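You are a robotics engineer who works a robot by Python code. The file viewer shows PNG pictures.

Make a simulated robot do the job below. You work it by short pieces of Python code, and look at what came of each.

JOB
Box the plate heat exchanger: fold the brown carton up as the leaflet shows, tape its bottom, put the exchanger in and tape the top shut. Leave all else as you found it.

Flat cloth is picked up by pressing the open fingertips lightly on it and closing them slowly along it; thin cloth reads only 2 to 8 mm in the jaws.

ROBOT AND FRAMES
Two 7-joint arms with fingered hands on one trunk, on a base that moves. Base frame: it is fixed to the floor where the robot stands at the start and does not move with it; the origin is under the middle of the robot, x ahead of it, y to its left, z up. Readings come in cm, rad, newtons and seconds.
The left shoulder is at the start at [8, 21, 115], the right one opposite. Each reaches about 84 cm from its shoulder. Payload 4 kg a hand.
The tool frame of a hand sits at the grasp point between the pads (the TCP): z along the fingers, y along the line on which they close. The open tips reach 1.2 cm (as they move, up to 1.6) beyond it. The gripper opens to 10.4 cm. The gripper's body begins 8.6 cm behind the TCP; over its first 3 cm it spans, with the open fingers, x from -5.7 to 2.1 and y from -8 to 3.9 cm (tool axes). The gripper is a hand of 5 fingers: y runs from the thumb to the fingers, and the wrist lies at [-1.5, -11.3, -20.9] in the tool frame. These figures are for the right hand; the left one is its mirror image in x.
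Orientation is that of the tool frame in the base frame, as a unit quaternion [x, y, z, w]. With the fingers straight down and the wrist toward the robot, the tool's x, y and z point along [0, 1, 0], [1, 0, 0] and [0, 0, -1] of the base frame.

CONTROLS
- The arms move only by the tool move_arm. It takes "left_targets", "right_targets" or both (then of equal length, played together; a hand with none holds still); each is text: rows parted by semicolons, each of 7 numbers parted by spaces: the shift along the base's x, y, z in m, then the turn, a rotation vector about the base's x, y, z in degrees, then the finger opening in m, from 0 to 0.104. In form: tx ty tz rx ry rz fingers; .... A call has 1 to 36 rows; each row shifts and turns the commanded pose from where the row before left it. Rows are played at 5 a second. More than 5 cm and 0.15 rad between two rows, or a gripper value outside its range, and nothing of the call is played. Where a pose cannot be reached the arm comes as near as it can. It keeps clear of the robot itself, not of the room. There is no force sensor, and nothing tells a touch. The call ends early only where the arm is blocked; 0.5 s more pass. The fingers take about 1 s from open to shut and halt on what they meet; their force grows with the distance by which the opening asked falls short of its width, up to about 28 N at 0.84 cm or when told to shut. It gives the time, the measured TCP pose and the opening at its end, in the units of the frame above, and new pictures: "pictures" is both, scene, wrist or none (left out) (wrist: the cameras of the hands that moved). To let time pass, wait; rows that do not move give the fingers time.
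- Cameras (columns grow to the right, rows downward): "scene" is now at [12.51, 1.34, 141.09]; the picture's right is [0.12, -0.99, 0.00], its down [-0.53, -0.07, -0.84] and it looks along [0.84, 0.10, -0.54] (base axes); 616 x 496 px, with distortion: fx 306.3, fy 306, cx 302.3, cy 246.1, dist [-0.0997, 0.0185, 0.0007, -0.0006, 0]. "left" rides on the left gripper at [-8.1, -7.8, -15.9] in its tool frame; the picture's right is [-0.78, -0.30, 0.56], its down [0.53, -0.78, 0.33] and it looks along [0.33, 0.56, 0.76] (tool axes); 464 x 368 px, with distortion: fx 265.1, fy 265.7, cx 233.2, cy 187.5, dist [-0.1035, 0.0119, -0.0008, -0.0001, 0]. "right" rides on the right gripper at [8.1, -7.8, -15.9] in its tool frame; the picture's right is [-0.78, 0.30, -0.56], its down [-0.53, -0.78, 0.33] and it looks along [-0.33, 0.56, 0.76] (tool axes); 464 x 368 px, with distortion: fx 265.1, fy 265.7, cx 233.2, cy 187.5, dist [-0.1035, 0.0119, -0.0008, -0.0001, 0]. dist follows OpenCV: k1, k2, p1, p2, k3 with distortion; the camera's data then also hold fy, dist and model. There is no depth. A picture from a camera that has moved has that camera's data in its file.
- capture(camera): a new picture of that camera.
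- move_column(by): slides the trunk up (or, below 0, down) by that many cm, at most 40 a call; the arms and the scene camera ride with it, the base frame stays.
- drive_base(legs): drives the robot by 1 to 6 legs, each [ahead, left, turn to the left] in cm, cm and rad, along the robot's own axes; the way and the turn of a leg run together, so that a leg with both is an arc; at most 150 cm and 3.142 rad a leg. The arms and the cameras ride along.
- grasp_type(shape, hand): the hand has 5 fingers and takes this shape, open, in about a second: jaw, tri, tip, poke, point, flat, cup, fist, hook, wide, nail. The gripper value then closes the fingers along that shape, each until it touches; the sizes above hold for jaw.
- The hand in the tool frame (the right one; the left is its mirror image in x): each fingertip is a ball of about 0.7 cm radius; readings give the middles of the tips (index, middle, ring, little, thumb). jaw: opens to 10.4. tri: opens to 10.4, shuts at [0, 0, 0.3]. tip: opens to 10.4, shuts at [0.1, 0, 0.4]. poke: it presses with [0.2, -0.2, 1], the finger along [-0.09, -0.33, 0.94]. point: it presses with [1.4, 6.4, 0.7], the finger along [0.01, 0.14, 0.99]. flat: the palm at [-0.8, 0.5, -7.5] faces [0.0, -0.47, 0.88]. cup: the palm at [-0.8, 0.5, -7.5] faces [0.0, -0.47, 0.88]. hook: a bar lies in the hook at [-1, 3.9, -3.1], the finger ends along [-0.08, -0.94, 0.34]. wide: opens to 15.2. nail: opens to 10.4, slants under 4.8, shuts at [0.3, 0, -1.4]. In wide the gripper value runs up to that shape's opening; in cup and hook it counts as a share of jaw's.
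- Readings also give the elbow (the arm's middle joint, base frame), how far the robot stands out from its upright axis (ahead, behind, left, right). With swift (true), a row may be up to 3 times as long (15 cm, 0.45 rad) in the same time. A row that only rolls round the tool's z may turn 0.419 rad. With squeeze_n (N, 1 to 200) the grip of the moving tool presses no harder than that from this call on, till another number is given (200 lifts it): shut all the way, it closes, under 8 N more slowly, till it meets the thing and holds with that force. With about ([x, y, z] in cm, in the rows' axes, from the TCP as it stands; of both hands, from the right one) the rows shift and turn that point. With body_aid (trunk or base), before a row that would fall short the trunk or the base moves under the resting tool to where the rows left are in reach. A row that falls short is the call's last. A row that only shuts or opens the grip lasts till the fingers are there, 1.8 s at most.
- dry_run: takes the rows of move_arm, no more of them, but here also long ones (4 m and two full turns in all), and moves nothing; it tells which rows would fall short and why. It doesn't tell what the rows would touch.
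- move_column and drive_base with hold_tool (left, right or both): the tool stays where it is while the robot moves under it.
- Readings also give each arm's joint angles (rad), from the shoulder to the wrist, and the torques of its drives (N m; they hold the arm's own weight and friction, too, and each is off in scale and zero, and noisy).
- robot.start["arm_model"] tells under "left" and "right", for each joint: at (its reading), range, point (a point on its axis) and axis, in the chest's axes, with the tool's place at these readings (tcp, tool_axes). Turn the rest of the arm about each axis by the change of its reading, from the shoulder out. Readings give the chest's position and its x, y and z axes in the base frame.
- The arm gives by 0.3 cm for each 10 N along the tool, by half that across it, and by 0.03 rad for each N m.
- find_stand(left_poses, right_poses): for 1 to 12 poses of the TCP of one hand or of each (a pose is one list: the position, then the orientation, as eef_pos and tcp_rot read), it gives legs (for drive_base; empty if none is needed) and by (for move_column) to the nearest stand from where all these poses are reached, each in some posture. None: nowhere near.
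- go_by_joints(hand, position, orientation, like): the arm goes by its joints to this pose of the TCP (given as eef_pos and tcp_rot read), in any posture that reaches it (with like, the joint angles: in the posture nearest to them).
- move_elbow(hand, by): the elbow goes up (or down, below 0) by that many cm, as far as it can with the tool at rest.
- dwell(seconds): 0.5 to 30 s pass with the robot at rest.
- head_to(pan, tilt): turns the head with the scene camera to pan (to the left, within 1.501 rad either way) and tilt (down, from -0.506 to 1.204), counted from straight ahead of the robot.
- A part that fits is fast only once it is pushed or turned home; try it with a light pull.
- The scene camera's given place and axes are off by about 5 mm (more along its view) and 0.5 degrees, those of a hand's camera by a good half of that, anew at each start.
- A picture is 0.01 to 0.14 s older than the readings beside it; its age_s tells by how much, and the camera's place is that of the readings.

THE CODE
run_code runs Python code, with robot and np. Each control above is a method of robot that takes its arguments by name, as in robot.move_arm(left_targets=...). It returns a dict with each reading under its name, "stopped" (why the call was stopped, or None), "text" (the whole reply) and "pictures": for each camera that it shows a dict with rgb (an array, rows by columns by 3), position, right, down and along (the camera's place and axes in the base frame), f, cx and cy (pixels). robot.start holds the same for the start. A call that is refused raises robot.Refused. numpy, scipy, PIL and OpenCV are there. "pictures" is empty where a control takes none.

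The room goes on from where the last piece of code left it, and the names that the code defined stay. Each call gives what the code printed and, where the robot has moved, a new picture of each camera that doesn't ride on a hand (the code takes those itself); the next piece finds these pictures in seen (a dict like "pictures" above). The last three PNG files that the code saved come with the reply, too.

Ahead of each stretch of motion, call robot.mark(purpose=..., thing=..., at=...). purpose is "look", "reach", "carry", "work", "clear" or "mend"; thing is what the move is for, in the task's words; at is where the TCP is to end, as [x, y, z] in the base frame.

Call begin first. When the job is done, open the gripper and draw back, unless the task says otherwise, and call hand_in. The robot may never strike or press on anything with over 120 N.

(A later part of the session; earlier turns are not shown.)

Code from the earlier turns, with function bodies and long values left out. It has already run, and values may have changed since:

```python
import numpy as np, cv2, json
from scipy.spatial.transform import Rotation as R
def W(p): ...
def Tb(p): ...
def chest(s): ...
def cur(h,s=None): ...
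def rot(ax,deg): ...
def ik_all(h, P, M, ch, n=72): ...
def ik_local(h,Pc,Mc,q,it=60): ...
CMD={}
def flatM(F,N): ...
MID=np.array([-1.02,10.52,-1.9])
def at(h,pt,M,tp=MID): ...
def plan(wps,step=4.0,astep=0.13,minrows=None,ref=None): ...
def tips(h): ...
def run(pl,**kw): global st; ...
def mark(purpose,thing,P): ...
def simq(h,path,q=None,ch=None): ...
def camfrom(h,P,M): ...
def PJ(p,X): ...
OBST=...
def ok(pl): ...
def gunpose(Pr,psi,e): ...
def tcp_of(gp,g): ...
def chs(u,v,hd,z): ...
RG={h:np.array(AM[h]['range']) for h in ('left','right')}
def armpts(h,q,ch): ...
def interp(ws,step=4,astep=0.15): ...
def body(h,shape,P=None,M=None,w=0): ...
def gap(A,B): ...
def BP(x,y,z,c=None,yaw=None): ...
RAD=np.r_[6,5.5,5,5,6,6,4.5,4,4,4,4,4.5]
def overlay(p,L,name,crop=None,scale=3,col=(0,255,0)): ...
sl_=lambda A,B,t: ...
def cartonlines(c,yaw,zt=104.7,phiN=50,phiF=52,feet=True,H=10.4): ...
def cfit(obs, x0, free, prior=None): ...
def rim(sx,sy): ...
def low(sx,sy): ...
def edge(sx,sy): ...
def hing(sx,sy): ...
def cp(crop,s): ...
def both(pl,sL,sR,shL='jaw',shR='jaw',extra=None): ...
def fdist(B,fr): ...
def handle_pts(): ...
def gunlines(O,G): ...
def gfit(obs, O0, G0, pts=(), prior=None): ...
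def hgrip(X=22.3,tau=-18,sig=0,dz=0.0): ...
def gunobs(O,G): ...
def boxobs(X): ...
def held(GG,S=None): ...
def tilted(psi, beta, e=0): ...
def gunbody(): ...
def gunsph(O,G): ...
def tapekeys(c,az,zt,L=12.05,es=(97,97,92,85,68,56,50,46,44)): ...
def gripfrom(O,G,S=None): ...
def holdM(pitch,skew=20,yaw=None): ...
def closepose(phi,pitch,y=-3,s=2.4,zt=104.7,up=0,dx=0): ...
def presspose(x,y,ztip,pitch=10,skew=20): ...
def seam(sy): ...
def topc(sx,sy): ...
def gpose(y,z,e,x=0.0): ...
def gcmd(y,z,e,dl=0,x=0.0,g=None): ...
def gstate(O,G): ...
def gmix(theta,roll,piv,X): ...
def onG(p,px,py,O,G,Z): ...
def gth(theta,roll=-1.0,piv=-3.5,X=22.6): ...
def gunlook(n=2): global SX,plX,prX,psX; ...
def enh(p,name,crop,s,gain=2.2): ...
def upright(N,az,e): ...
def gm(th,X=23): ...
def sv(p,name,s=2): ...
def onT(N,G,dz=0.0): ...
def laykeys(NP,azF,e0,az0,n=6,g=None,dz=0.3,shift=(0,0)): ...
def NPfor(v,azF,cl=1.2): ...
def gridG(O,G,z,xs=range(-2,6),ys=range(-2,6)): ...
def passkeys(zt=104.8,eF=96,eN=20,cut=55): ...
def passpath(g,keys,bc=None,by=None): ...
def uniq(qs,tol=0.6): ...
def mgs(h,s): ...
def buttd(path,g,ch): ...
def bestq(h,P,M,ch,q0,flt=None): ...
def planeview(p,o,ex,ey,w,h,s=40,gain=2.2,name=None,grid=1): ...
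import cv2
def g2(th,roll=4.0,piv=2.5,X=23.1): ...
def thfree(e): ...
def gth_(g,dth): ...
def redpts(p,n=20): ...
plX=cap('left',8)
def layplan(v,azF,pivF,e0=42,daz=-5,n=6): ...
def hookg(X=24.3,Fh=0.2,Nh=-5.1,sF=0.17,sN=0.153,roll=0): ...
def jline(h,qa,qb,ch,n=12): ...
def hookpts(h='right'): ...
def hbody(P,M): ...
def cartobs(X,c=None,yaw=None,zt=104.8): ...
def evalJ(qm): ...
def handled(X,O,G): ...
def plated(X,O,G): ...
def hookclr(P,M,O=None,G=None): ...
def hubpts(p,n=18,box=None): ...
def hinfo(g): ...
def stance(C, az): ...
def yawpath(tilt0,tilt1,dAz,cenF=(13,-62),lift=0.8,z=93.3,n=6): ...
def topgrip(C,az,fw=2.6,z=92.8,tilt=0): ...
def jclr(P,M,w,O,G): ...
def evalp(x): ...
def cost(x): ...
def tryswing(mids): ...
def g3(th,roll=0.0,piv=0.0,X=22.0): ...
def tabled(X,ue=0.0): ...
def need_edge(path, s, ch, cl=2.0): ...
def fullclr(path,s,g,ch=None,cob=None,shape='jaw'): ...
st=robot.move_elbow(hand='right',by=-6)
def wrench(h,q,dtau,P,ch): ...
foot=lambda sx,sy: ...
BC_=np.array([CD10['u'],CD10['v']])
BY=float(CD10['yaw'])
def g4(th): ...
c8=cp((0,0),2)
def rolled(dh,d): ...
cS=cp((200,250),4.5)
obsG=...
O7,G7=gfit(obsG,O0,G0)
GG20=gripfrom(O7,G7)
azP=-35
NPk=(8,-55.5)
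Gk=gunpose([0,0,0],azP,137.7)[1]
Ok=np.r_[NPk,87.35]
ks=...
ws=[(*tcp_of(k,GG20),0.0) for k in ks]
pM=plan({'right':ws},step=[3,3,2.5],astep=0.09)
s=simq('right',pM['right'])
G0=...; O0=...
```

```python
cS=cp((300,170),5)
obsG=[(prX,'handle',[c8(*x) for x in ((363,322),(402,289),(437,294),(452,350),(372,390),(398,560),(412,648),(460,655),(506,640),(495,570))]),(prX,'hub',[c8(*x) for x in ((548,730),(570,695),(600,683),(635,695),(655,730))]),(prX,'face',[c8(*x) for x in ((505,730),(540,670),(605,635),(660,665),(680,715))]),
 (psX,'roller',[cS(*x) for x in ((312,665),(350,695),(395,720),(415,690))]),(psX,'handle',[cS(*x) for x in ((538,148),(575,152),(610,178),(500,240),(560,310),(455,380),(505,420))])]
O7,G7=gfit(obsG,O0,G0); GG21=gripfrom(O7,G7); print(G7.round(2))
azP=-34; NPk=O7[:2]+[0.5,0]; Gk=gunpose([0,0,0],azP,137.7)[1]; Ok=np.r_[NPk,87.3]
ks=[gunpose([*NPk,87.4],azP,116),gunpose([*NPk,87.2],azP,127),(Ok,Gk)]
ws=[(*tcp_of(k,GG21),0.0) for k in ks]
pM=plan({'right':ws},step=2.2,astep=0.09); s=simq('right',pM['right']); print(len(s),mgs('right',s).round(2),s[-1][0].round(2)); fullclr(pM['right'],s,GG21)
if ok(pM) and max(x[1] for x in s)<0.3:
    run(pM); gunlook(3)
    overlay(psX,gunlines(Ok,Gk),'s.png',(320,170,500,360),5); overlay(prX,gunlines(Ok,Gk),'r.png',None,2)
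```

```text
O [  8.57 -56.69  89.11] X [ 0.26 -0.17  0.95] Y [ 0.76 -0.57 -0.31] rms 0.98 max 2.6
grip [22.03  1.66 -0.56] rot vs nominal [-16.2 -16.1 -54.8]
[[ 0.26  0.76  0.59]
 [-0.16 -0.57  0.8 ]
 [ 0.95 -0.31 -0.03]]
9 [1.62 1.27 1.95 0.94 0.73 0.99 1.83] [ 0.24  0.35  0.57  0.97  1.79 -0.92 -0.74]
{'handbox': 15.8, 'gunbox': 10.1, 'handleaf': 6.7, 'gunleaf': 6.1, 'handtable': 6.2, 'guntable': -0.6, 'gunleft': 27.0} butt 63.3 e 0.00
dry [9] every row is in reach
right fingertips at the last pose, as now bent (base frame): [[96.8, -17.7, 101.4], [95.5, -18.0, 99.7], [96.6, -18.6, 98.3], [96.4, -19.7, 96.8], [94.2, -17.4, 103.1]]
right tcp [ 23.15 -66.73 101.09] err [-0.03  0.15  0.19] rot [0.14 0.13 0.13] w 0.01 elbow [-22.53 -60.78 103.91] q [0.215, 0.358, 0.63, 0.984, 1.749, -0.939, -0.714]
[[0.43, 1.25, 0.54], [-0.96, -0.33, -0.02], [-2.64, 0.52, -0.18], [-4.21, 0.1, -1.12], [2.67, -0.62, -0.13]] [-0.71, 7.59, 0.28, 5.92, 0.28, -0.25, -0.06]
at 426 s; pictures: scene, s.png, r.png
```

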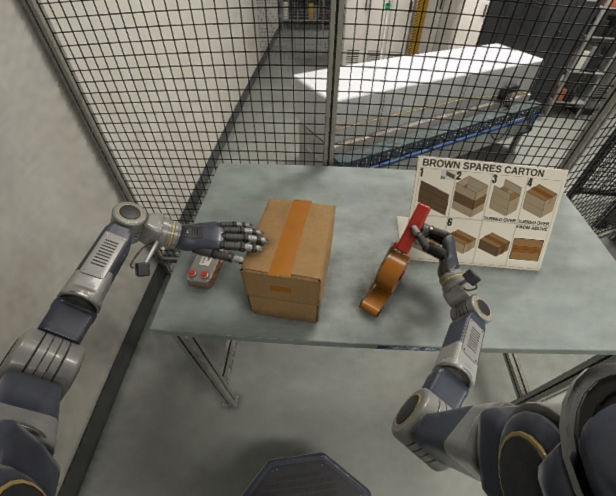

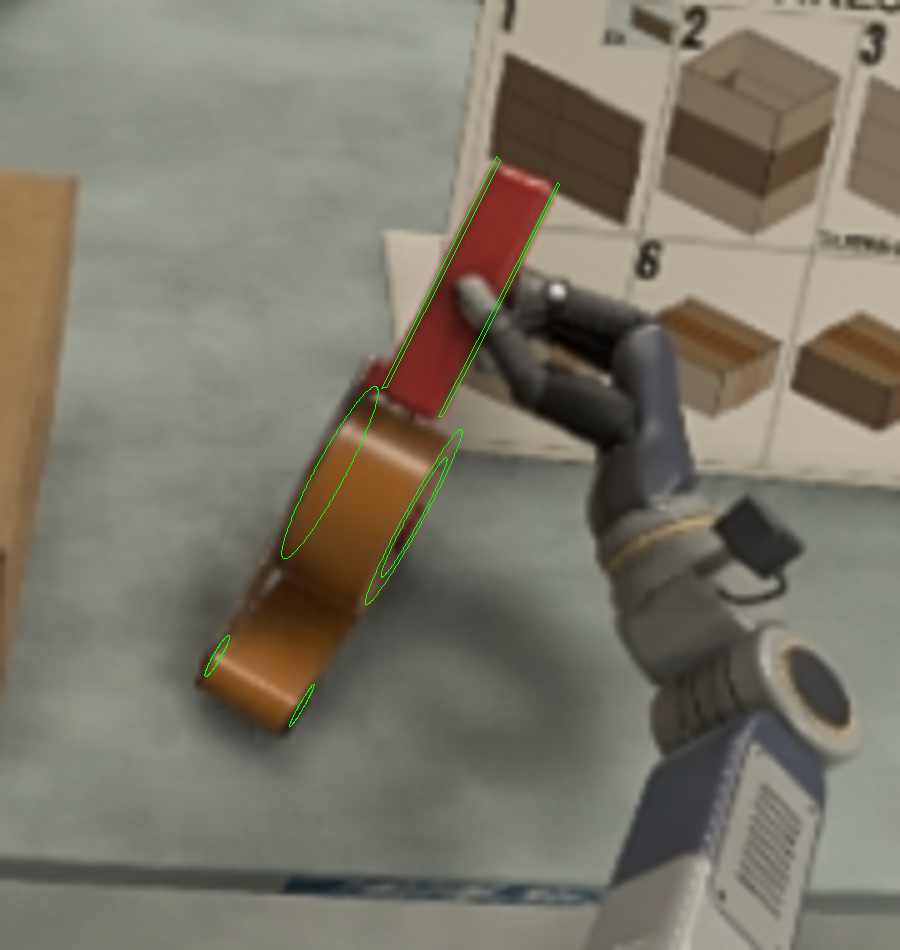

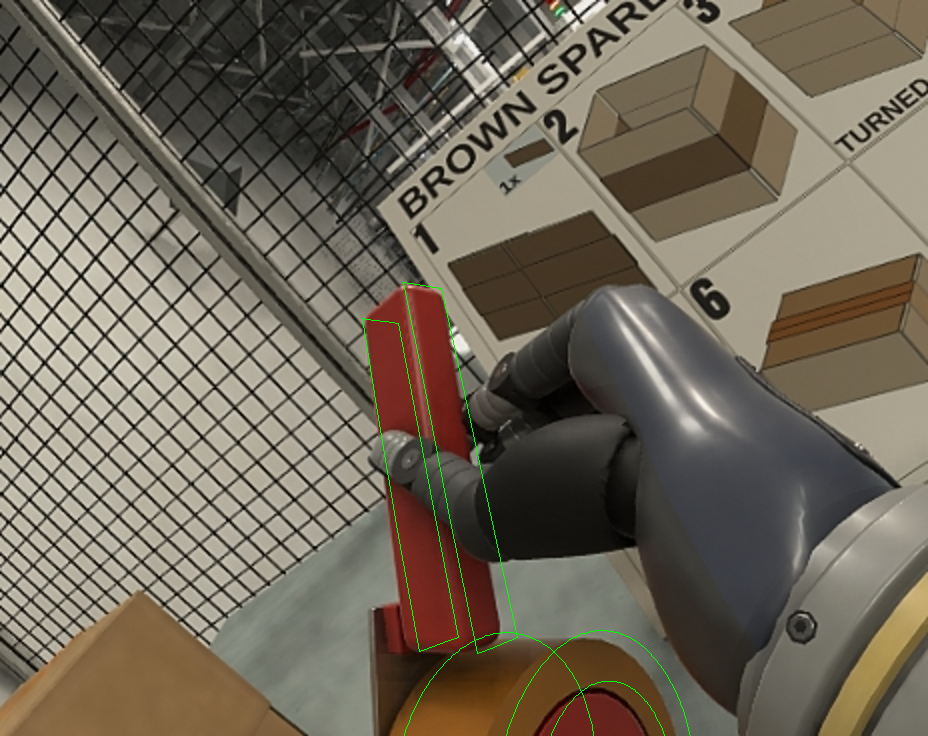

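```python
Ok=Ok+[-0.5,0.45,0]; Pg,Mg=tcp_of((Ok,Gk),hgrip(22.1,-18)); P0,M0=CMD['right']
ws=[(P0+(Pg-P0)*0.65,sl_(M0,Mg,0.13),0.042),(Pg+(P0-Pg)*0.05,sl_(M0,Mg,0.27),0.068),(Pg+Gk[:,0]*0.3,sl_(M0,Mg,0.6),0.068),(Pg,Mg,0.055)]
pM=plan({'right':ws},step=2.2,astep=0.148); s=simq('right',pM['right']); print(len(s),mgs('right',s).round(2),s[-1][0].round(2)); print([jclr(*p,Ok,Gk) for p in pM['right']])
if ok(pM) and max(x[1] for x in s)<0.3:
    mark('mend','tape gun: grip it afresh',Pg); run(pM); gunlook(3)
    overlay(psX,gunlines(Ok,Gk),'s.png',(320,170,500,360),5); overlay(prX,gunlines(Ok,Gk),'r.png',None,2)
```

```text
8 [1.71 1.38 1.95 1.04 1.12 1.16 2.15] [ 0.15  0.23  0.51  1.3   1.24 -0.76  0.85]
[[-0.6, 2.0, 4.0, 7.3, 7.4, 17.6], [1.0, 1.9, 4.3, 8.2, 6.9, 16.6], [1.3, 2.2, 4.6, 8.8, 7.0, 16.6], [1.6, 2.6, 4.0, 9.0, 7.0, 16.7], [1.8, 3.0, 3.3, 8.7, 7.1, 16.8], [1.8, 2.9, 2.3, 8.3, 7.5, 17.0], [1.7, 2.1, 1.3, 8.1, 7.9, 17.2], [1.6, 1.5, 0.3, 7.9, 8.2, 17.5]]
dry [8] every row is in reach
right fingertips at the last pose, as now bent (base frame): [[95.7, -16.9, 101.3], [93.6, -16.5, 101.2], [93.2, -16.1, 99.4], [91.7, -16.2, 98.3], [95.3, -18.2, 104.0]]
right tcp [ 22.39 -65.55 101.74] err [-0.01  0.02 -0.07] rot [0.13 0.31 0.17] w 5.45 elbow [-26.74 -60.23 103.03] q [0.15, 0.225, 0.511, 1.311, 1.234, -0.764, 0.857]
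[[0.57, 3.38, 0.4], [-1.05, 3.51, 0.4], [-2.71, 3.46, 0.0], [-4.19, 3.73, -1.19], [0.0, -3.48, 0.22]] [-0.73, 8.01, 0.39, 7.04, 0.69, 0.1, -0.04]
at 429 s; pictures: scene, s.png, r.png
```

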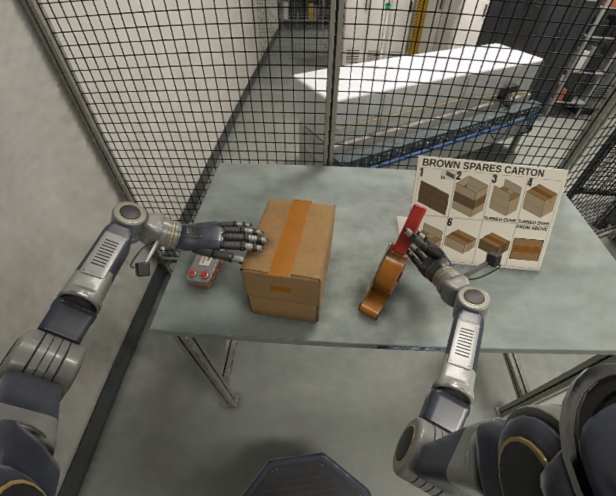

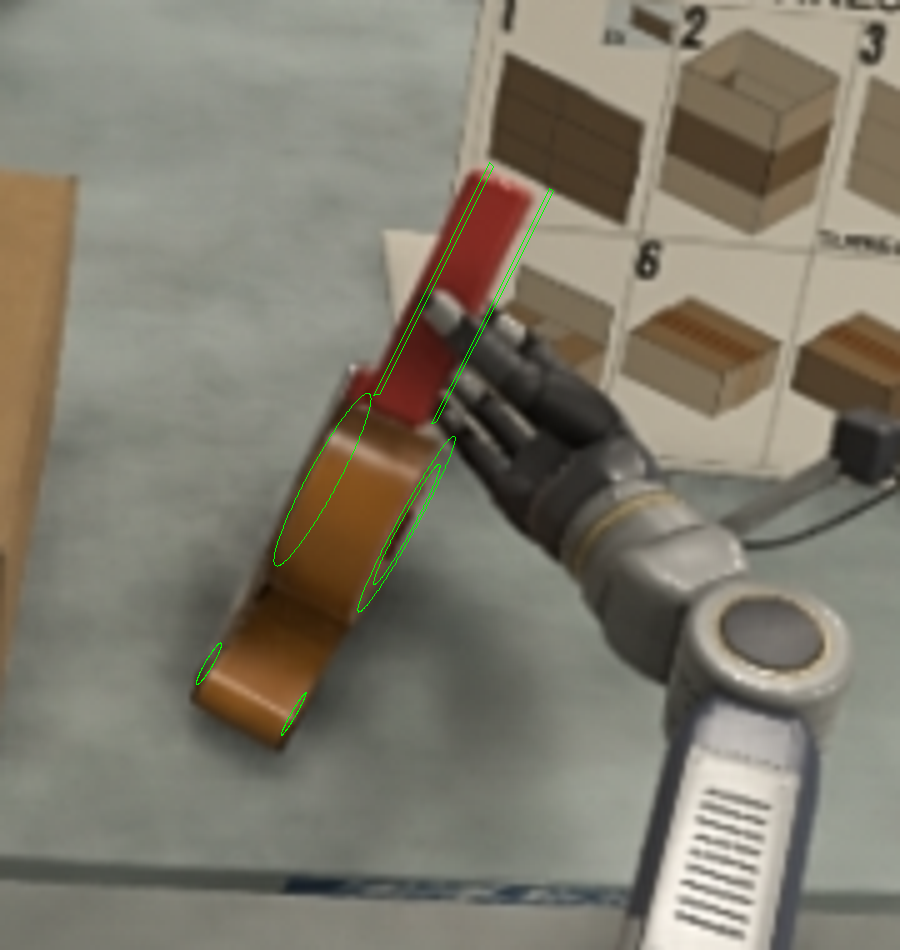

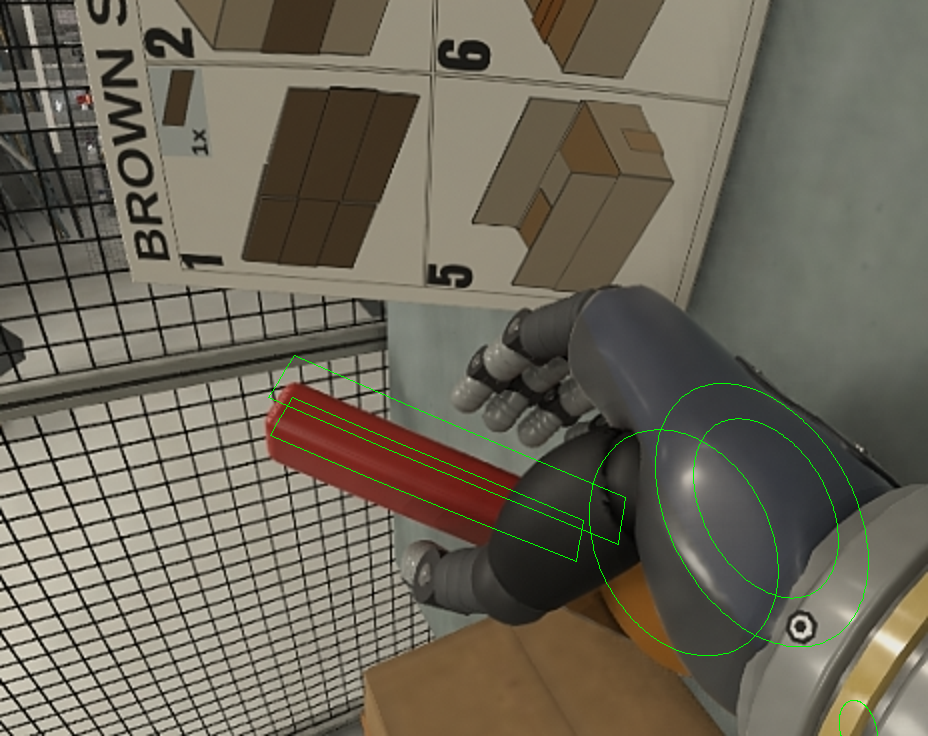

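```python
import inspect, time
gunlook()
sv(psX,'a.png') if False else None
```

```text
[[0.57, 3.38, 0.4], [-1.05, 3.51, 0.4], [-2.71, 3.46, 0.0], [-4.19, 3.73, -1.19], [0.0, -3.48, 0.22]] [-0.73, 8.01, 0.39, 7.04, 0.69, 0.1, -0.04]
at 429 s; pictures: none, as the robot has not moved
```

```python
L=gunlines(Ok,Gk)+cartonlines(BC_,BY,104.8,90,90)
overlay(psX,L,'a.png',scale=2)
overlay(prX,gunlines(Ok,Gk),'b.png',scale=2.5)
overlay(plX,L,'c.png',scale=2.5)
```

```text
(cam, n=3)
(p, name, s=2)
(p, name, crop, scale, grid=10)
(p, name, crop, s, gain=2.2)
at 429 s; pictures: a.png, b.png, c.png
```

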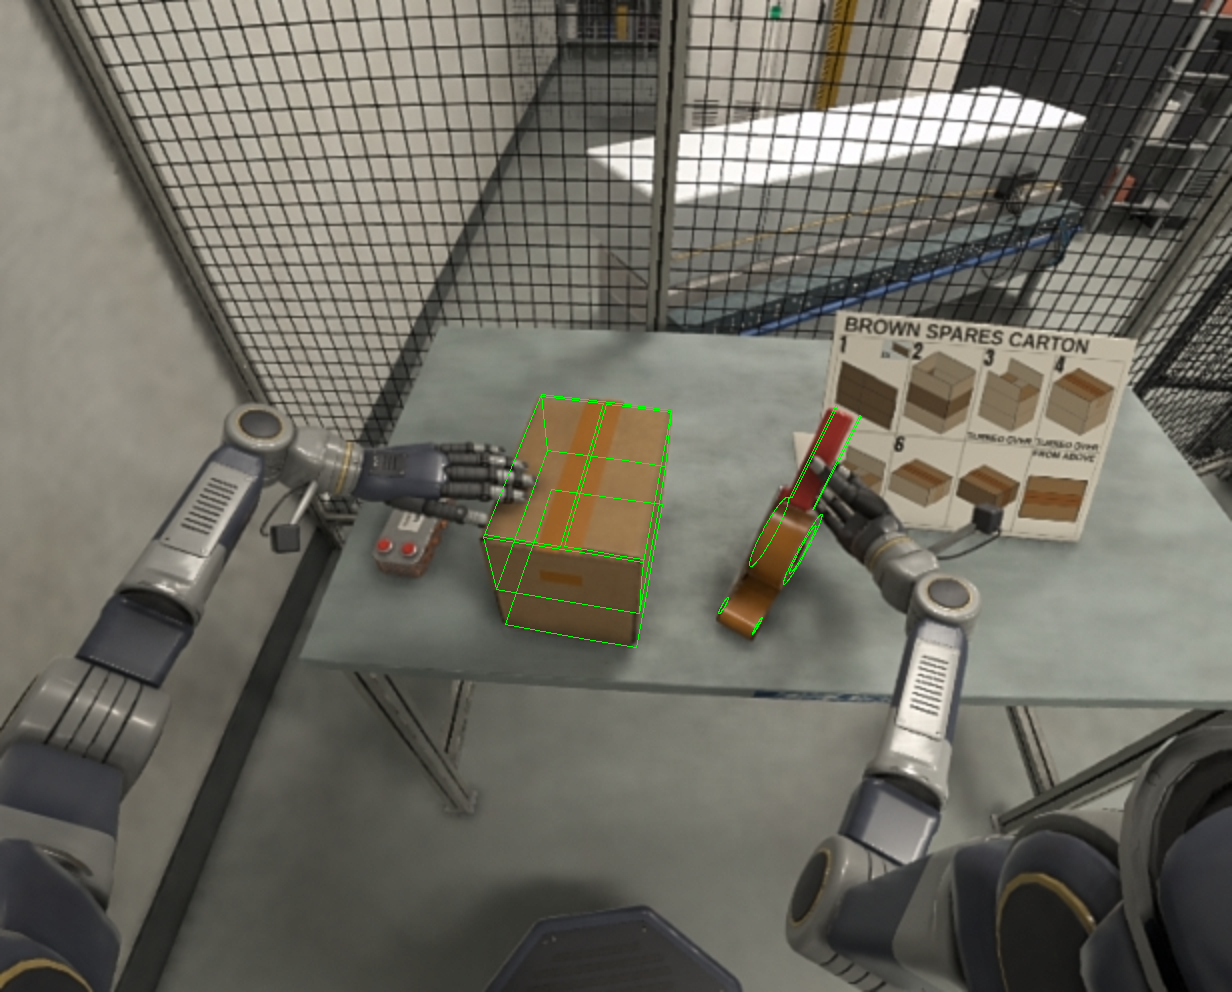

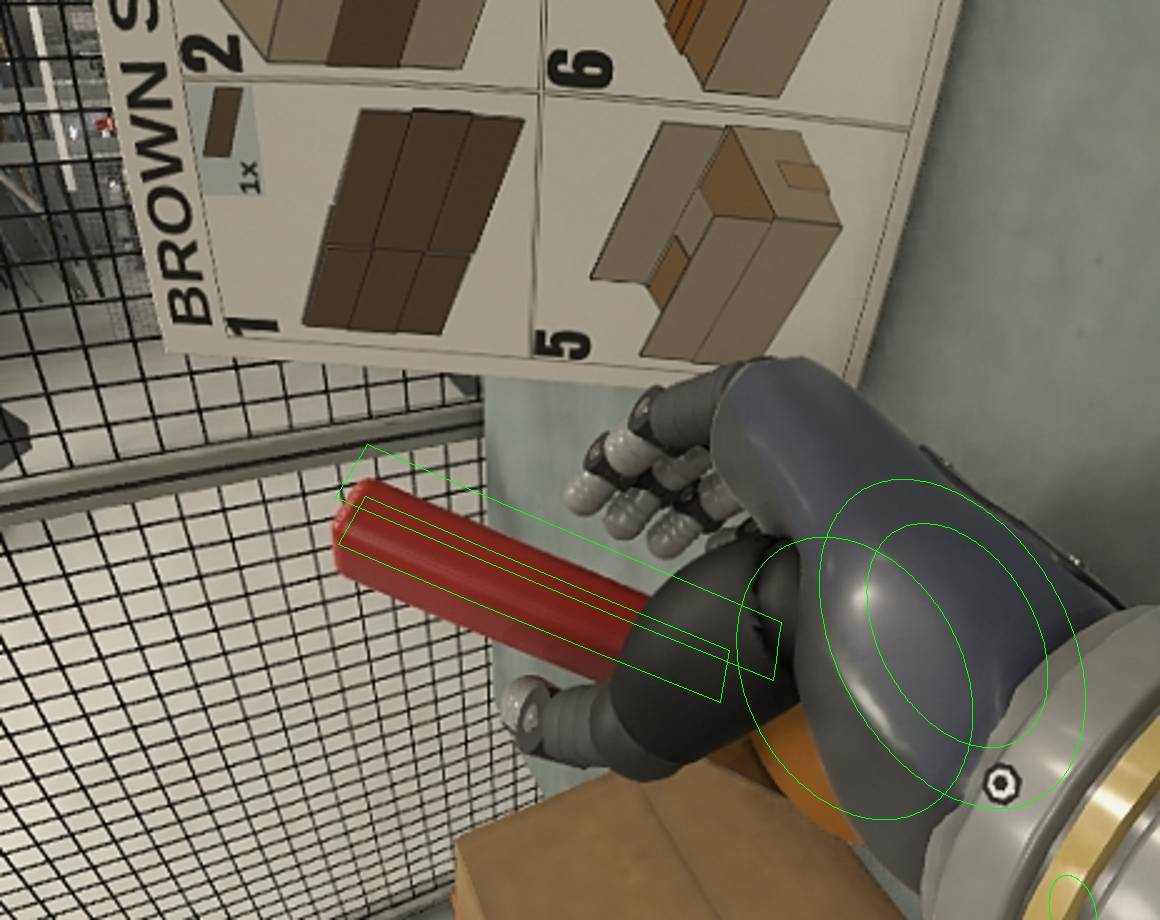

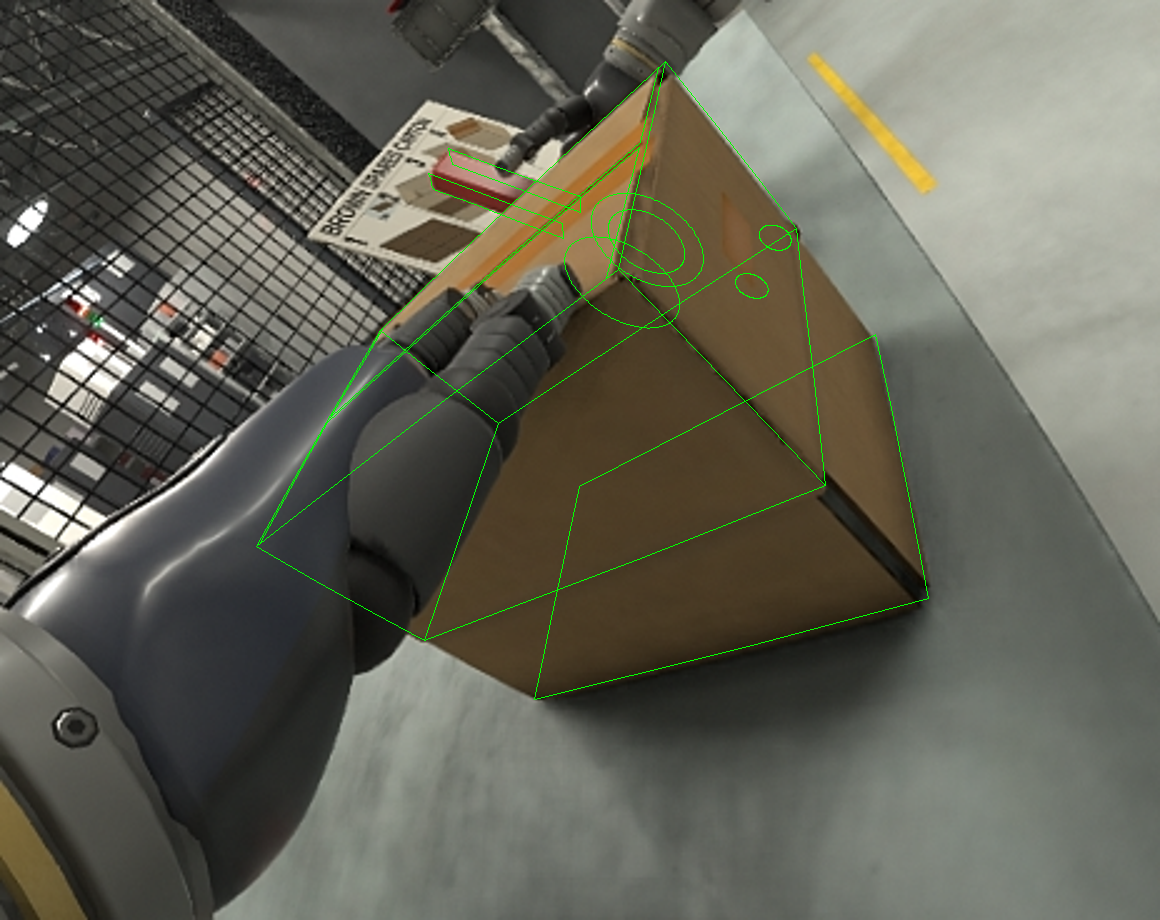

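```python
print(MID, RG, RAD.shape, list(OBST))
print(np.round(st['left_fingertips'],2).tolist())
print(prX['position'],Tb(prX['position']),Tb(psX['position']),Tb(plX['position']))
print({k:v for k,v in st.items() if k not in('text','pictures')})
```

```text
[-1.02 10.52 -1.9 ] {'left': array([[-1.87,  1.87],
       [-1.15,  2.16],
       [-2.57,  2.57],
       [ 0.03,  2.57],
       [-2.86,  2.86],
       [-2.01,  2.01],
       [-3.  ,  3.  ]]), 'right': array([[-1.87,  1.87],
       [-1.15,  2.16],
       [-2.57,  2.57],
       [ 0.03,  2.57],
       [-2.86,  2.86],
       [-2.01,  2.01],
       [-3.  ,  3.  ]])} (12,) ['leaflet', 'exch', 'table']
[[-1.19, 9.58, -2.39], [1.16, 10.63, -1.88], [3.3, 9.74, -2.42], [5.47, 7.56, -3.63], [-4.15, 5.66, -4.71]]
[ 86.25 -33.28 108.87] [  8.98 -77.76 108.87] [-32.13 -41.18 156.27] [  0.95  -9.85 110.71]
{'stopped': None, 'time_s': 428.6, 'left_eef_pos': [68.87, 20.57, 99.68], 'left_tcp_rot': [0.948, 0.252, 0.089, 0.172], 'left_width': 9.62, 'left_shape': 'flat', 'left_fingertips': [[-1.19, 9.58, -2.39], [1.16, 10.63, -1.88], [3.3, 9.74, -2.42], [5.47, 7.56, -3.63], [-4.15, 5.66, -4.71]], 'left_joint angles': [0.503, 1.004, -1.007, 0.771, 1.829, -1.386, -1.641], 'left_joint torques': [-0.58, 10.82, -2.04, 1.64, -2.25, 0.17, -0.24], 'left_elbow': [31.3, 25.49, 115.68], 'right_eef_pos': [94.39, -17.07, 101.74], 'right_tcp_rot': [-0.606, -0.126, -0.467, 0.632], 'right_width': 5.45, 'right_shape': 'jaw', 'right_fingertips': [[0.57, 3.38, 0.4], [-1.05, 3.51, 0.4], [-2.71, 3.46, 0.0], [-4.19, 3.73, -1.19], [0.0, -3.48, 0.22]], 'right_joint angles': [0.15, 0.225, 0.511, 1.311, 1.234, -0.764, 0.857], 'right_joint torques': [-0.73, 8.01, 0.39, 7.04, 0.69, 0.1, -0.04], 'right_elbow': [46.62, -29.71, 103.03], "right joints allow a turn about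 the tool's z of": [1.92, -1.571], 'trunk travel left (down, up)': [-70.2, 13.8], 'robot x, y, heading': [24.63, -18.94, 0.544], 'stands out': [64.0, 27.0, 41.7, 43.6], 'chest position': [24.85, -18.76, 132.7], 'chest axes': [[0.8554, 0.5179, -0.0012], [-0.5179, 0.8554, 0.0001], [0.0011, 0.0005, 1.0]], 'head pan, tilt': [-0.119, 0.85]}
at 429 s; pictures: none, as the robot has not moved
```

```python
Rb=rot('z',BY)
def clampH(h,Cc,A,p0,over=0.0,dl=20,off=(0.8,-0.2),half=8.75):
    # Cc centre of the walls, A carton axes (x right, y along seam, z toward the taped bottom); p0 pitch of the fingers in the carton frame
    sg=1 if h=='left' else -1; p=np.radians(p0); d=np.radians(dl)
    F0=np.array([0,np.cos(p),-np.sin(p)]); N0=np.array([sg,0,0.])
    M=A@flatM(F0*np.cos(d)+N0*np.sin(d),N0*np.cos(d)-F0*np.sin(d))
    tip=Cc+A@(np.array([-sg*(half+0.72-over),0,off[1]])+F0*off[0])
    return at(h,tip,M)
def tipkeys(C0,C1,yaw0,yaw1,lift=7.0):
    K=[]
    for a,t,z in ((0,0,None),(6,0.05,2.6),(20,0.2,5.4),(42,0.45,6.3),(62,0.7,5.0),(80,0.92,2.0),(90,1,-0.7)):
        c=C0+(C1-C0)*t; c[2]=C0[2]+(z or 0); K.append((c,rot('z',yaw0+(yaw1-yaw0)*t)@rot('u',-a)))
    return K
CORN=np.array([[x,y,z] for x in (-8.7,8.7) for y in (-12.1,12.1) for z in (5.3,-13.6)])
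C0=np.r_[BC_,99.6]; C1=np.array([19.0,-36.0,98.05])
TK=tipkeys(C0,C1,BY,BY); print([round(float((c+CORN@A.T)[:,2].min()-86),1) for c,A in TK])
for stand in [(-43.15,-42.03,10.2,132.7),(-35,-38,0,132.7),(-30,-35,-5,132.7),(-30,-35,-5,140),(-35,-38,0,140)]:
    ch=chs(*stand)
    for p0 in (-20,-10,0,10):
        o=[]
        for h in ('left','right'):
            ws=interp([clampH(h,c,A,p0,0.6) for c,A in TK]); ws=[clampH(h,*TK[0],p0,0.6)]+ws
            best=None
            for q in ik_all(h,*ws[0],ch,n=14):
                s=simq(h,ws,q,ch); e=max(x[1] for x in s); m=mgs(h,s).min()
                if e<0.3 and (best is None or m>best[0]): best=(m,s[0][0],s[-1][0])
            o.append(None if best is None else (round(best[0],2),best[1].round(1).tolist(),best[2].round(1).tolist()))
        print(stand,p0,o)
```

```text
[0.0, 1.4, 2.1, 1.7, 1.5, 1.3, 0.8]
(-43.15, -42.03, 10.2, 132.7) -20 [(np.float64(0.0), [-0.1, 0.9, 2.6, 0.4, -0.5, -1.7, -1.2], [-0.3, 1.6, 2.2, 0.7, -1.3, -1.5, 0.6]), (np.float64(0.29), [-0.5, -0.1, 0.5, 1.1, 2.5, -0.9, -1.2], [-0.5, 0.7, 0.9, 1.5, 0.3, -1.7, 1.4])]
(-43.15, -42.03, 10.2, 132.7) -10 [None, (np.float64(0.06), [0.8, 1.0, -2.5, 1.4, -1.5, -1.2, -2.2], [0.6, 1.8, -2.3, 1.4, 0.1, 0.5, -1.8])]
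(-43.15, -42.03, 10.2, 132.7) 0 [None, (np.float64(0.17), [1.6, 0.5, -2.2, 1.5, 0.5, 0.3, 1.5], [0.6, 1.0, -0.9, 1.2, 1.4, -1.4, 2.1])]
(-43.15, -42.03, 10.2, 132.7) 10 [None, (np.float64(0.13), [1.7, 0.4, -2.2, 1.7, -0.3, 0.0, 2.4], [0.6, 1.4, -1.7, 0.9, 2.3, -1.1, 2.0])]
(-35, -38, 0, 132.7) -20 [(np.float64(0.0), [1.4, 0.2, -1.4, 1.0, 2.2, -1.3, -0.9], [0.9, 1.4, -1.8, 1.4, 2.3, -0.8, 1.4]), (np.float64(0.0), [0.8, 0.8, -2.6, 1.3, 1.4, 1.3, 0.9], [0.7, 1.8, -2.2, 1.7, 2.9, -0.2, 1.4])]
(-35, -38, 0, 132.7) -10 [(np.float64(0.05), [1.8, -0.1, -1.3, 1.3, 1.6, -1.4, -0.5], [0.7, 1.0, -1.1, 1.2, 1.6, -1.4, 1.7]), (np.float64(0.02), [-1.9, -0.7, 0.7, 1.5, -2.2, -0.8, -2.1], [-0.5, 0.6, 0.7, 1.6, -2.7, 1.9, -1.5])]
(-35, -38, 0, 132.7) 0 [(np.float64(0.13), [1.7, -0.2, -1.2, 1.4, 1.4, -1.5, -0.2], [0.6, 1.1, -1.1, 1.0, 1.7, -1.5, 1.8]), (np.float64(0.07), [1.8, 0.5, -2.5, 1.6, 0.4, 0.4, 1.5], [0.6, 0.9, -1.0, 1.4, 1.4, -1.4, 2.2])]
(-35, -38, 0, 132.7) 10 [(np.float64(0.03), [1.8, -0.2, -1.2, 1.6, 1.2, -1.5, 0.0], [0.4, 1.2, -1.1, 0.7, 1.8, -1.6, 1.8]), (np.float64(0.05), [1.0, 1.1, -2.5, 1.8, -1.4, -0.8, -2.2], [0.4, 1.8, -2.5, 1.2, 0.2, 0.9, -1.7])]
(-30, -35, -5, 132.7) -20 [(np.float64(0.37), [1.4, -0.3, -0.7, 1.2, 1.6, -1.6, -0.8], [0.9, 0.6, -1.0, 1.7, 1.2, -1.6, 1.7]), (np.float64(0.0), [1.2, 0.7, -2.6, 1.3, 0.9, 1.1, 1.0], [0.9, 0.6, -1.2, 1.8, 1.1, -1.3, 2.0])]
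(-30, -35, -5, 132.7) -10 [(np.float64(0.37), [1.4, -0.4, -0.6, 1.4, 1.5, -1.6, -0.5], [0.8, 0.7, -1.0, 1.6, 1.4, -1.6, 1.8]), None]
(-30, -35, -5, 132.7) 0 [(np.float64(0.36), [1.5, -0.4, -0.6, 1.6, 1.3, -1.6, -0.3], [0.8, 0.9, -1.0, 1.4, 1.5, -1.6, 1.9]), None]
(-30, -35, -5, 132.7) 10 [(np.float64(0.31), [1.4, -0.4, -0.6, 1.7, 1.2, -1.6, -0.0], [0.6, 0.9, -1.0, 1.2, 1.6, -1.7, 2.0]), (np.float64(0.0), [1.3, 1.0, -2.6, 1.8, 1.5, 0.6, 0.9], [0.6, 1.7, -2.2, 1.3, 2.9, -0.8, 1.7])]
(-30, -35, -5, 140) -20 [(np.float64(0.43), [1.2, -0.0, -0.8, 0.8, 1.9, -1.6, -1.0], [0.9, 0.4, -0.9, 1.6, 1.1, -1.5, 1.5]), (np.float64(0.0), [1.0, 0.5, -2.5, 0.9, 0.9, 1.3, 1.2], [1.0, 0.4, -1.3, 1.7, 1.0, -1.2, 1.8])]
(-30, -35, -5, 140) -10 [(np.float64(0.45), [1.3, -0.2, -0.6, 1.1, 1.6, -1.6, -0.8], [0.8, 0.5, -0.9, 1.4, 1.2, -1.6, 1.6]), (np.float64(0.03), [-1.8, -0.6, 0.6, 1.2, -2.4, -1.0, -1.9], [-0.8, 0.5, 1.1, 1.6, -2.8, 1.8, -1.7])]
(-30, -35, -5, 140) 0 [(np.float64(0.43), [1.4, -0.3, -0.6, 1.3, 1.4, -1.6, -0.5], [0.7, 0.7, -1.0, 1.3, 1.3, -1.6, 1.8]), None]
(-30, -35, -5, 140) 10 [(np.float64(0.39), [1.4, -0.4, -0.6, 1.5, 1.2, -1.6, -0.3], [0.6, 0.8, -1.0, 1.1, 1.5, -1.6, 1.8]), None]
(-35, -38, 0, 140) -20 [(np.float64(0.04), [0.9, 0.3, -1.3, 0.6, 2.7, -1.4, -1.2], [0.9, 1.1, -1.7, 1.3, 2.0, -0.9, 1.4]), (np.float64(0.06), [1.2, 0.4, -2.2, 0.9, 0.5, 1.1, 1.3], [0.9, 0.5, -1.2, 1.6, 1.0, -1.1, 1.9])]
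(-35, -38, 0, 140) -10 [(np.float64(0.0), [1.3, 0.2, -1.4, 0.9, 2.2, -1.2, -0.8], [0.7, 1.1, -1.6, 1.1, 2.0, -1.1, 1.5]), (np.float64(0.0), [0.8, 0.7, -2.5, 1.1, 1.3, 1.2, 1.1], [0.6, 1.6, -2.3, 1.5, 2.9, -0.3, 1.4])]
(-35, -38, 0, 140) 0 [(np.float64(0.1), [1.6, 0.0, -1.3, 1.1, 1.7, -1.3, -0.5], [0.5, 1.0, -1.1, 0.9, 1.7, -1.5, 1.6]), (np.float64(0.02), [0.9, 0.8, -2.5, 1.3, -1.8, -1.0, -2.1], [0.5, 1.7, -2.4, 1.3, 0.1, 0.6, -1.9])]
(-35, -38, 0, 140) 10 [(np.float64(0.19), [1.7, -0.1, -1.2, 1.3, 1.4, -1.3, -0.2], [0.4, 1.1, -1.1, 0.6, 1.7, -1.6, 1.6]), (np.float64(0.06), [1.6, 0.6, -2.4, 1.5, 0.7, 0.4, 1.4], [0.5, 0.9, -1.1, 1.1, 1.5, -1.4, 2.0])]
at 429 s; pictures: none, as the robot has not moved
```

```python
from matplotlib.path import Path as MPath
HM=np.array([(195,275),(222,190),(285,140),(335,138),(470,235),(470,375),(365,375),(318,292),(250,316)],np.float32)
def vis(pic,X):
    uv=PJ(pic,X); c=(np.array([W(x) for x in X])-pic['position'])@np.array(pic['along'])
    return min(min(-cv2.pointPolygonTest(HM,(float(a),float(b)),True),a,464-a,b,368-b) for a,b in uv) if (c>0).all() else -99
FW=np.array([BP(x,12.2,z) for x in (-2.6,2.6) for z in (104.8,98)])
ch=chest(st); P0,M0=cur('right'); q0=np.array(st['right_joint angles']); res_=[]
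rng=np.random.default_rng(1)
for k in range(1500):
    rv=rng.normal(size=3)*0.45; M=R.from_rotvec(rv).as_matrix()@M0
    wr=np.array([rng.uniform(20,29),rng.uniform(-66,-42),rng.uniform(116,138)]); P=wr-M@[-1.5,-11.3,-20.9]
    if np.linalg.norm(wr-armpts('right',q0,ch)[0])>59.3: continue
    cam=P+M@[8.1,-7.8,-15.9]; d=cam-BP(0,12.2,101.5); gz=np.degrees(np.arcsin(d@Rb[:,1]/np.linalg.norm(d)))
    if gz<13: continue
    pic=camfrom('right',P,M); v=vis(pic,FW)
    if v<8: continue
    B=body('right','jaw',P,M,0.055); cl=min((cartobs(B[:,:3])-B[:,3]).min(),(OBST['leaflet'](B[:,:3])-B[:,3]).min(),gap(B,gunsph(Ok,Gk)),gap(B,body('left','flat')))
    if cl<2.5: continue
    s=simq('right',interp([(P0,M0),(P,M)]))
    if s[-1][1]>0.1: continue
    res_.append((gz/np.linalg.norm(d)*30,gz,np.linalg.norm(d),np.degrees(np.linalg.norm(rv)),v,cl,mgs('right',s).min(),P,M))
res_.sort(key=lambda r:-r[0]+r[3]*0.1)
for r in res_[:12]: print(np.round(r[:7],1),r[7].round(1),(r[8]@[0,0.882,0.471]).round(2),(r[8]@[0,-0.471,0.882]).round(2))
```

```text
[11.8 15.6 39.4 44.5  9.6 16.9  0.4] [ 38.5 -40.2 127.2] [ 0.43  0.46 -0.78] [0.23 0.78 0.58]
[10.8 13.6 37.8 71.1 24.1 14.9  0.4] [ 35.4 -44.4 123.9] [ 0.02  0.54 -0.84] [0.65 0.64 0.42]
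at 429 s; pictures: none, as the robot has not moved
```

```python
def faceup(Cc,yaw,y,dz,e,th=0,x=0.0):
    # carton on its far end; y measured from the taped-bottom corner (negative toward the robot), dz roller centre above the up-facing wall
    A=rot('z',yaw); O,G=gunpose(np.r_[Cc[:2],0]+A@[x,5.3+y,110.15+dz],yaw+90,e); return tcp_of((O,G),g4(th))
qR0=np.array(st['right_joint angles']); qL0=np.array(st['left_joint angles'])
PL0,ML0=cur('left'); PR0,MR0=cur('right')
def fmt(h,s): return 'e%.1f m%s'%(max(x[1] for x in s),mgs(h,s).round(1).tolist())
for stand,u1 in [((-35,-36,-3,132.7),23),((-33,-35,-3,132.7),25),((-33,-35,-3,138),24),((-30,-35,0,136),26),((-33,-38,3,136),24)]:
    ch=chs(*stand); C1=np.array([u1,-36.15-0.14*(u1-17.2)*0.5,98.05]); TK=tipkeys(C0,C1,BY,BY); print(stand,u1)
    for p0 in (-10,0,10):
        for h,q,S0 in (('left',qL0,(PL0+[0,0,5],ML0)),('right',qR0,(PR0+[0,0,14],MR0))):
            a=clampH(h,*TK[0],p0,-2); s0=simq(h,interp([S0,a]),ik_local(h,ch[1].T@(S0[0]-ch[0]),ch[1].T@S0[1],q)[0],ch)
            s=simq(h,interp([a]+[clampH(h,c,A,p0,0.6) for c,A in TK]),s0[-1][0],ch)
            print('  ',p0,h,fmt(h,s0),fmt(h,s),s[0][0].round(1),s[-1][0].round(1))
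    s=simq('right',interp([(PR0-MR0[:,2]*5,MR0),(PR0,MR0),(PR0+[0,0,10],MR0),faceup(C1,BY,4,3,90,-8),faceup(C1,BY,1,1.5,70,3),faceup(C1,BY,-1,1.1,56,1),faceup(C1,BY,-7,1.1,54,0)]),qR0,ch)
    print('   gun',fmt('right',s),s[-1][0].round(1))
```

```text
(-35, -36, -3, 132.7) 23
   -10 left e0.0 m[0.3, 1.1, 1.4, 1.0, 1.0, 0.6, 1.8] e0.0 m[0.3, 0.9, 1.3, 0.7, 1.3, 0.6, 1.3] [ 1.6 -0.2 -1.   1.3  1.6 -1.4 -0.5] [ 0.6  1.  -1.1  1.1  1.6 -1.4  1.7]
   -10 right e0.0 m[1.8, 0.9, 2.1, 0.8, 0.7, 1.0, 1.9] e0.0 m[1.6, 0.9, 2.3, 0.6, 0.7, 0.2, 1.3] [-0.1 -0.3 -0.   1.4  2.2 -0.8 -0.8] [-0.2  0.7  0.3  1.3  0.6 -1.8  1.7]
   0 left e0.0 m[0.1, 1.0, 1.4, 1.0, 1.1, 0.5, 1.8] e0.0 m[0.1, 0.9, 1.1, 0.7, 1.1, 0.5, 1.3] [ 1.7 -0.3 -1.   1.5  1.3 -1.5 -0.2] [ 0.5  1.2 -1.1  0.8  1.8 -1.5  1.7]
   0 right e0.0 m[1.8, 0.8, 2.2, 0.8, 1.0, 1.0, 1.8] e0.0 m[1.6, 0.8, 2.3, 0.6, 0.9, 0.2, 1.2] [-0.1 -0.3  0.   1.6  1.9 -0.7 -0.4] [-0.1  0.8  0.2  1.1  0.6 -1.8  1.8]
   10 left e0.0 m[0.1, 0.9, 1.3, 1.0, 1.1, 0.5, 1.9] e0.0 m[0.1, 0.8, 1.0, 0.5, 1.1, 0.4, 1.2] [ 1.7 -0.3 -1.1  1.6  1.2 -1.5  0. ] [ 0.3  1.2 -1.   0.5  1.8 -1.6  1.7]
   10 right e0.0 m[1.7, 0.8, 2.2, 0.8, 1.3, 1.0, 1.8] e0.0 m[1.7, 0.8, 2.4, 0.5, 1.3, 0.1, 1.1] [-0.1 -0.3  0.1  1.8  1.5 -0.6  0.1] [-0.1  0.9  0.2  0.9  0.7 -1.9  1.9]
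   gun e0.0 m[1.4, 1.2, 2.1, 0.8, 0.9, 1.0, 1.8] [-0.4  0.3  0.3  1.7  2.  -1.  -0.5]
(-33, -35, -3, 132.7) 25
   -10 left e0.0 m[0.1, 0.9, 1.4, 1.0, 1.1, 0.4, 1.9] e0.0 m[0.2, 0.8, 1.2, 0.7, 1.3, 0.4, 1.3] [ 1.7 -0.3 -0.9  1.4  1.4 -1.6 -0.5] [ 0.6  1.  -1.1  1.1  1.6 -1.4  1.7]
   -10 right e0.0 m[1.8, 0.8, 2.1, 0.8, 0.8, 1.0, 1.9] e0.0 m[1.6, 0.8, 2.3, 0.5, 0.7, 0.2, 1.3] [ 0.  -0.3 -0.   1.5  2.1 -0.9 -0.8] [-0.1  0.7  0.3  1.3  0.6 -1.8  1.7]
   0 left e0.0 m[0.1, 0.8, 1.3, 0.9, 1.1, 0.4, 1.9] e0.0 m[0.1, 0.7, 1.2, 0.7, 1.2, 0.4, 1.2] [ 1.7 -0.4 -0.9  1.5  1.2 -1.6 -0.3] [ 0.5  1.1 -1.   0.8  1.7 -1.5  1.7]
   0 right e0.0 m[1.8, 0.8, 2.1, 0.8, 1.0, 0.9, 1.9] e0.0 m[1.6, 0.8, 2.3, 0.5, 1.0, 0.2, 1.2] [-0.  -0.4  0.   1.7  1.9 -0.7 -0.4] [-0.1  0.8  0.2  1.1  0.6 -1.8  1.8]
   10 left e0.0 m[0.1, 0.8, 1.3, 0.9, 1.2, 0.4, 1.9] e0.0 m[0.0, 0.7, 1.3, 0.5, 1.1, 0.4, 1.2] [ 1.7 -0.4 -0.9  1.7  1.1 -1.6 -0. ] [ 0.3  1.2 -1.   0.5  1.7 -1.6  1.7]
   10 right e0.0 m[1.8, 0.8, 2.1, 0.7, 1.3, 0.9, 1.8] e0.0 m[1.7, 0.8, 2.4, 0.5, 1.3, 0.1, 1.1] [-0.1 -0.4  0.1  1.8  1.6 -0.7  0. ] [-0.   0.9  0.2  0.9  0.7 -1.9  1.9]
   gun e0.0 m[1.4, 1.2, 2.1, 0.8, 0.9, 0.9, 1.8] [-0.4  0.3  0.3  1.7  2.  -1.  -0.4]
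(-33, -35, -3, 138) 24
   -10 left e0.0 m[0.2, 1.1, 1.3, 1.0, 1.0, 0.5, 1.7] e0.0 m[0.2, 0.8, 1.2, 0.8, 1.3, 0.5, 1.4] [ 1.6 -0.2 -1.   1.1  1.6 -1.5 -0.7] [ 0.6  0.9 -1.1  1.1  1.5 -1.3  1.6]
   -10 right e0.0 m[1.8, 0.9, 2.1, 0.9, 0.7, 1.0, 2.1] e0.0 m[1.5, 0.8, 2.2, 0.6, 0.6, 0.3, 1.4] [ 0.  -0.2 -0.   1.2  2.2 -1.  -1. ] [-0.2  0.6  0.3  1.3  0.6 -1.7  1.6]
   0 left e0.0 m[0.1, 0.9, 1.3, 1.0, 1.1, 0.5, 1.7] e0.0 m[0.1, 0.8, 1.1, 0.8, 1.2, 0.5, 1.3] [ 1.7 -0.3 -0.9  1.3  1.3 -1.6 -0.4] [ 0.5  1.  -1.1  0.8  1.7 -1.4  1.6]
   0 right e0.0 m[1.8, 0.8, 2.1, 0.9, 0.9, 1.0, 2.1] e0.0 m[1.6, 0.8, 2.3, 0.6, 0.8, 0.2, 1.3] [-0.  -0.3 -0.   1.4  2.  -0.8 -0.6] [-0.1  0.7  0.3  1.1  0.6 -1.8  1.7]
   10 left e0.0 m[0.1, 0.8, 1.3, 1.0, 1.2, 0.4, 1.7] e27.2 m[0.0, 0.5, 0.9, 0.7, 1.7, 0.0, 1.4] [ 1.7 -0.4 -0.9  1.5  1.1 -1.6 -0.2] [ 1.9 -0.6 -1.6  1.6  0.2 -2.   1.6]
   10 right e0.0 m[1.8, 0.8, 2.1, 0.9, 1.1, 1.0, 2.0] e0.0 m[1.7, 0.8, 2.3, 0.6, 1.1, 0.2, 1.2] [-0.1 -0.3  0.   1.6  1.8 -0.7 -0.2] [-0.   0.8  0.2  0.9  0.6 -1.8  1.8]
   gun e0.0 m[1.4, 1.3, 2.1, 0.9, 0.8, 0.9, 2.0] [-0.5  0.2  0.4  1.6  2.1 -1.1 -0.6]
(-30, -35, 0, 136) 26
   -10 left e0.0 m[0.1, 0.9, 1.3, 0.9, 1.1, 0.3, 1.8] e22.5 m[0.0, 0.4, 0.9, 0.7, 1.5, 0.0, 1.4] [ 1.7 -0.4 -0.9  1.3  1.3 -1.7 -0.7] [ 1.9 -0.7 -1.6  1.7  0.2 -2.   1.3]
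   -10 right e0.0 m[1.7, 0.8, 2.1, 0.8, 0.7, 0.9, 2.0] e0.0 m[1.7, 0.7, 2.3, 0.5, 0.7, 0.2, 1.3] [ 0.2 -0.4 -0.   1.4  2.2 -1.  -0.9] [-0.1  0.5  0.3  1.4  0.6 -1.8  1.7]
   0 left e0.0 m[0.1, 0.8, 1.2, 0.9, 1.2, 0.3, 1.8] e23.8 m[0.0, 0.2, 0.8, 0.6, 1.7, 0.0, 1.2] [ 1.7 -0.5 -0.8  1.4  1.1 -1.7 -0.4] [ 1.9 -0.9 -1.4  1.7 -0.2 -2.   1.1]
   0 right e0.0 m[1.7, 0.7, 2.1, 0.8, 0.9, 1.0, 2.0] e0.0 m[1.7, 0.7, 2.3, 0.5, 0.9, 0.2, 1.2] [ 0.1 -0.5 -0.   1.6  2.  -0.9 -0.6] [-0.   0.7  0.2  1.2  0.7 -1.8  1.8]
   10 left e0.0 m[0.0, 0.7, 1.2, 0.9, 1.2, 0.3, 1.8] e24.3 m[0.0, 0.6, 0.8, 0.6, 1.7, 0.0, 1.3] [ 1.7 -0.5 -0.8  1.6  1.  -1.7 -0.2] [ 1.9 -0.5 -1.7  1.6  0.4 -2.   1.7]
   10 right e0.0 m[1.7, 0.7, 2.1, 0.7, 1.1, 0.9, 2.0] e0.0 m[1.8, 0.7, 2.4, 0.5, 1.1, 0.1, 1.2] [ 0.1 -0.5  0.   1.7  1.7 -0.7 -0.2] [ 0.   0.8  0.2  1.   0.7 -1.9  1.8]
   gun e0.0 m[1.5, 1.2, 2.0, 0.8, 0.8, 0.9, 1.9] [-0.4  0.1  0.3  1.8  2.1 -1.  -0.6]
(-33, -38, 3, 136) 24
   -10 left e0.0 m[0.5, 1.2, 1.4, 1.1, 0.9, 0.6, 1.7] e0.0 m[0.4, 1.0, 1.3, 0.8, 1.1, 0.6, 1.4] [ 1.4 -0.  -1.1  1.1  1.8 -1.4 -0.6] [ 0.5  1.  -1.1  1.   1.6 -1.4  1.6]
   -10 right e0.0 m[1.7, 0.8, 2.1, 0.8, 0.7, 1.0, 2.0] e0.0 m[1.6, 0.7, 2.3, 0.5, 0.6, 0.3, 1.3] [ 0.2 -0.3 -0.1  1.4  2.2 -0.9 -1. ] [-0.1  0.5  0.3  1.4  0.6 -1.7  1.7]
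   0 left e0.0 m[0.3, 1.1, 1.4, 1.1, 1.0, 0.6, 1.7] e0.0 m[0.3, 0.9, 1.2, 0.7, 1.1, 0.5, 1.4] [ 1.6 -0.2 -1.1  1.3  1.4 -1.5 -0.3] [ 0.4  1.1 -1.1  0.7  1.7 -1.5  1.6]
   0 right e0.0 m[1.8, 0.7, 2.1, 0.8, 0.8, 1.1, 1.9] e0.0 m[1.6, 0.7, 2.3, 0.5, 0.8, 0.2, 1.2] [ 0.1 -0.4 -0.1  1.6  2.1 -0.7 -0.7] [-0.   0.7  0.2  1.3  0.7 -1.8  1.8]
   10 left e0.0 m[0.2, 1.0, 1.3, 1.1, 1.1, 0.5, 1.7] e0.0 m[0.1, 0.9, 1.1, 0.2, 1.1, 0.4, 1.3] [ 1.7 -0.3 -1.1  1.5  1.2 -1.5 -0.1] [ 0.1  1.3 -1.1  0.3  1.8 -1.6  1.5]
   10 right e0.0 m[1.7, 0.7, 2.1, 0.7, 1.1, 1.0, 1.9] e0.0 m[1.7, 0.7, 2.4, 0.5, 1.1, 0.2, 1.1] [ 0.  -0.4 -0.   1.7  1.8 -0.6 -0.2] [ 0.   0.8  0.2  1.   0.7 -1.8  1.9]
   gun e0.0 m[1.4, 1.2, 2.0, 0.8, 0.8, 1.0, 1.9] [-0.4  0.1  0.3  1.8  2.1 -0.9 -0.6]
at 429 s; pictures: none, as the robot has not moved
```

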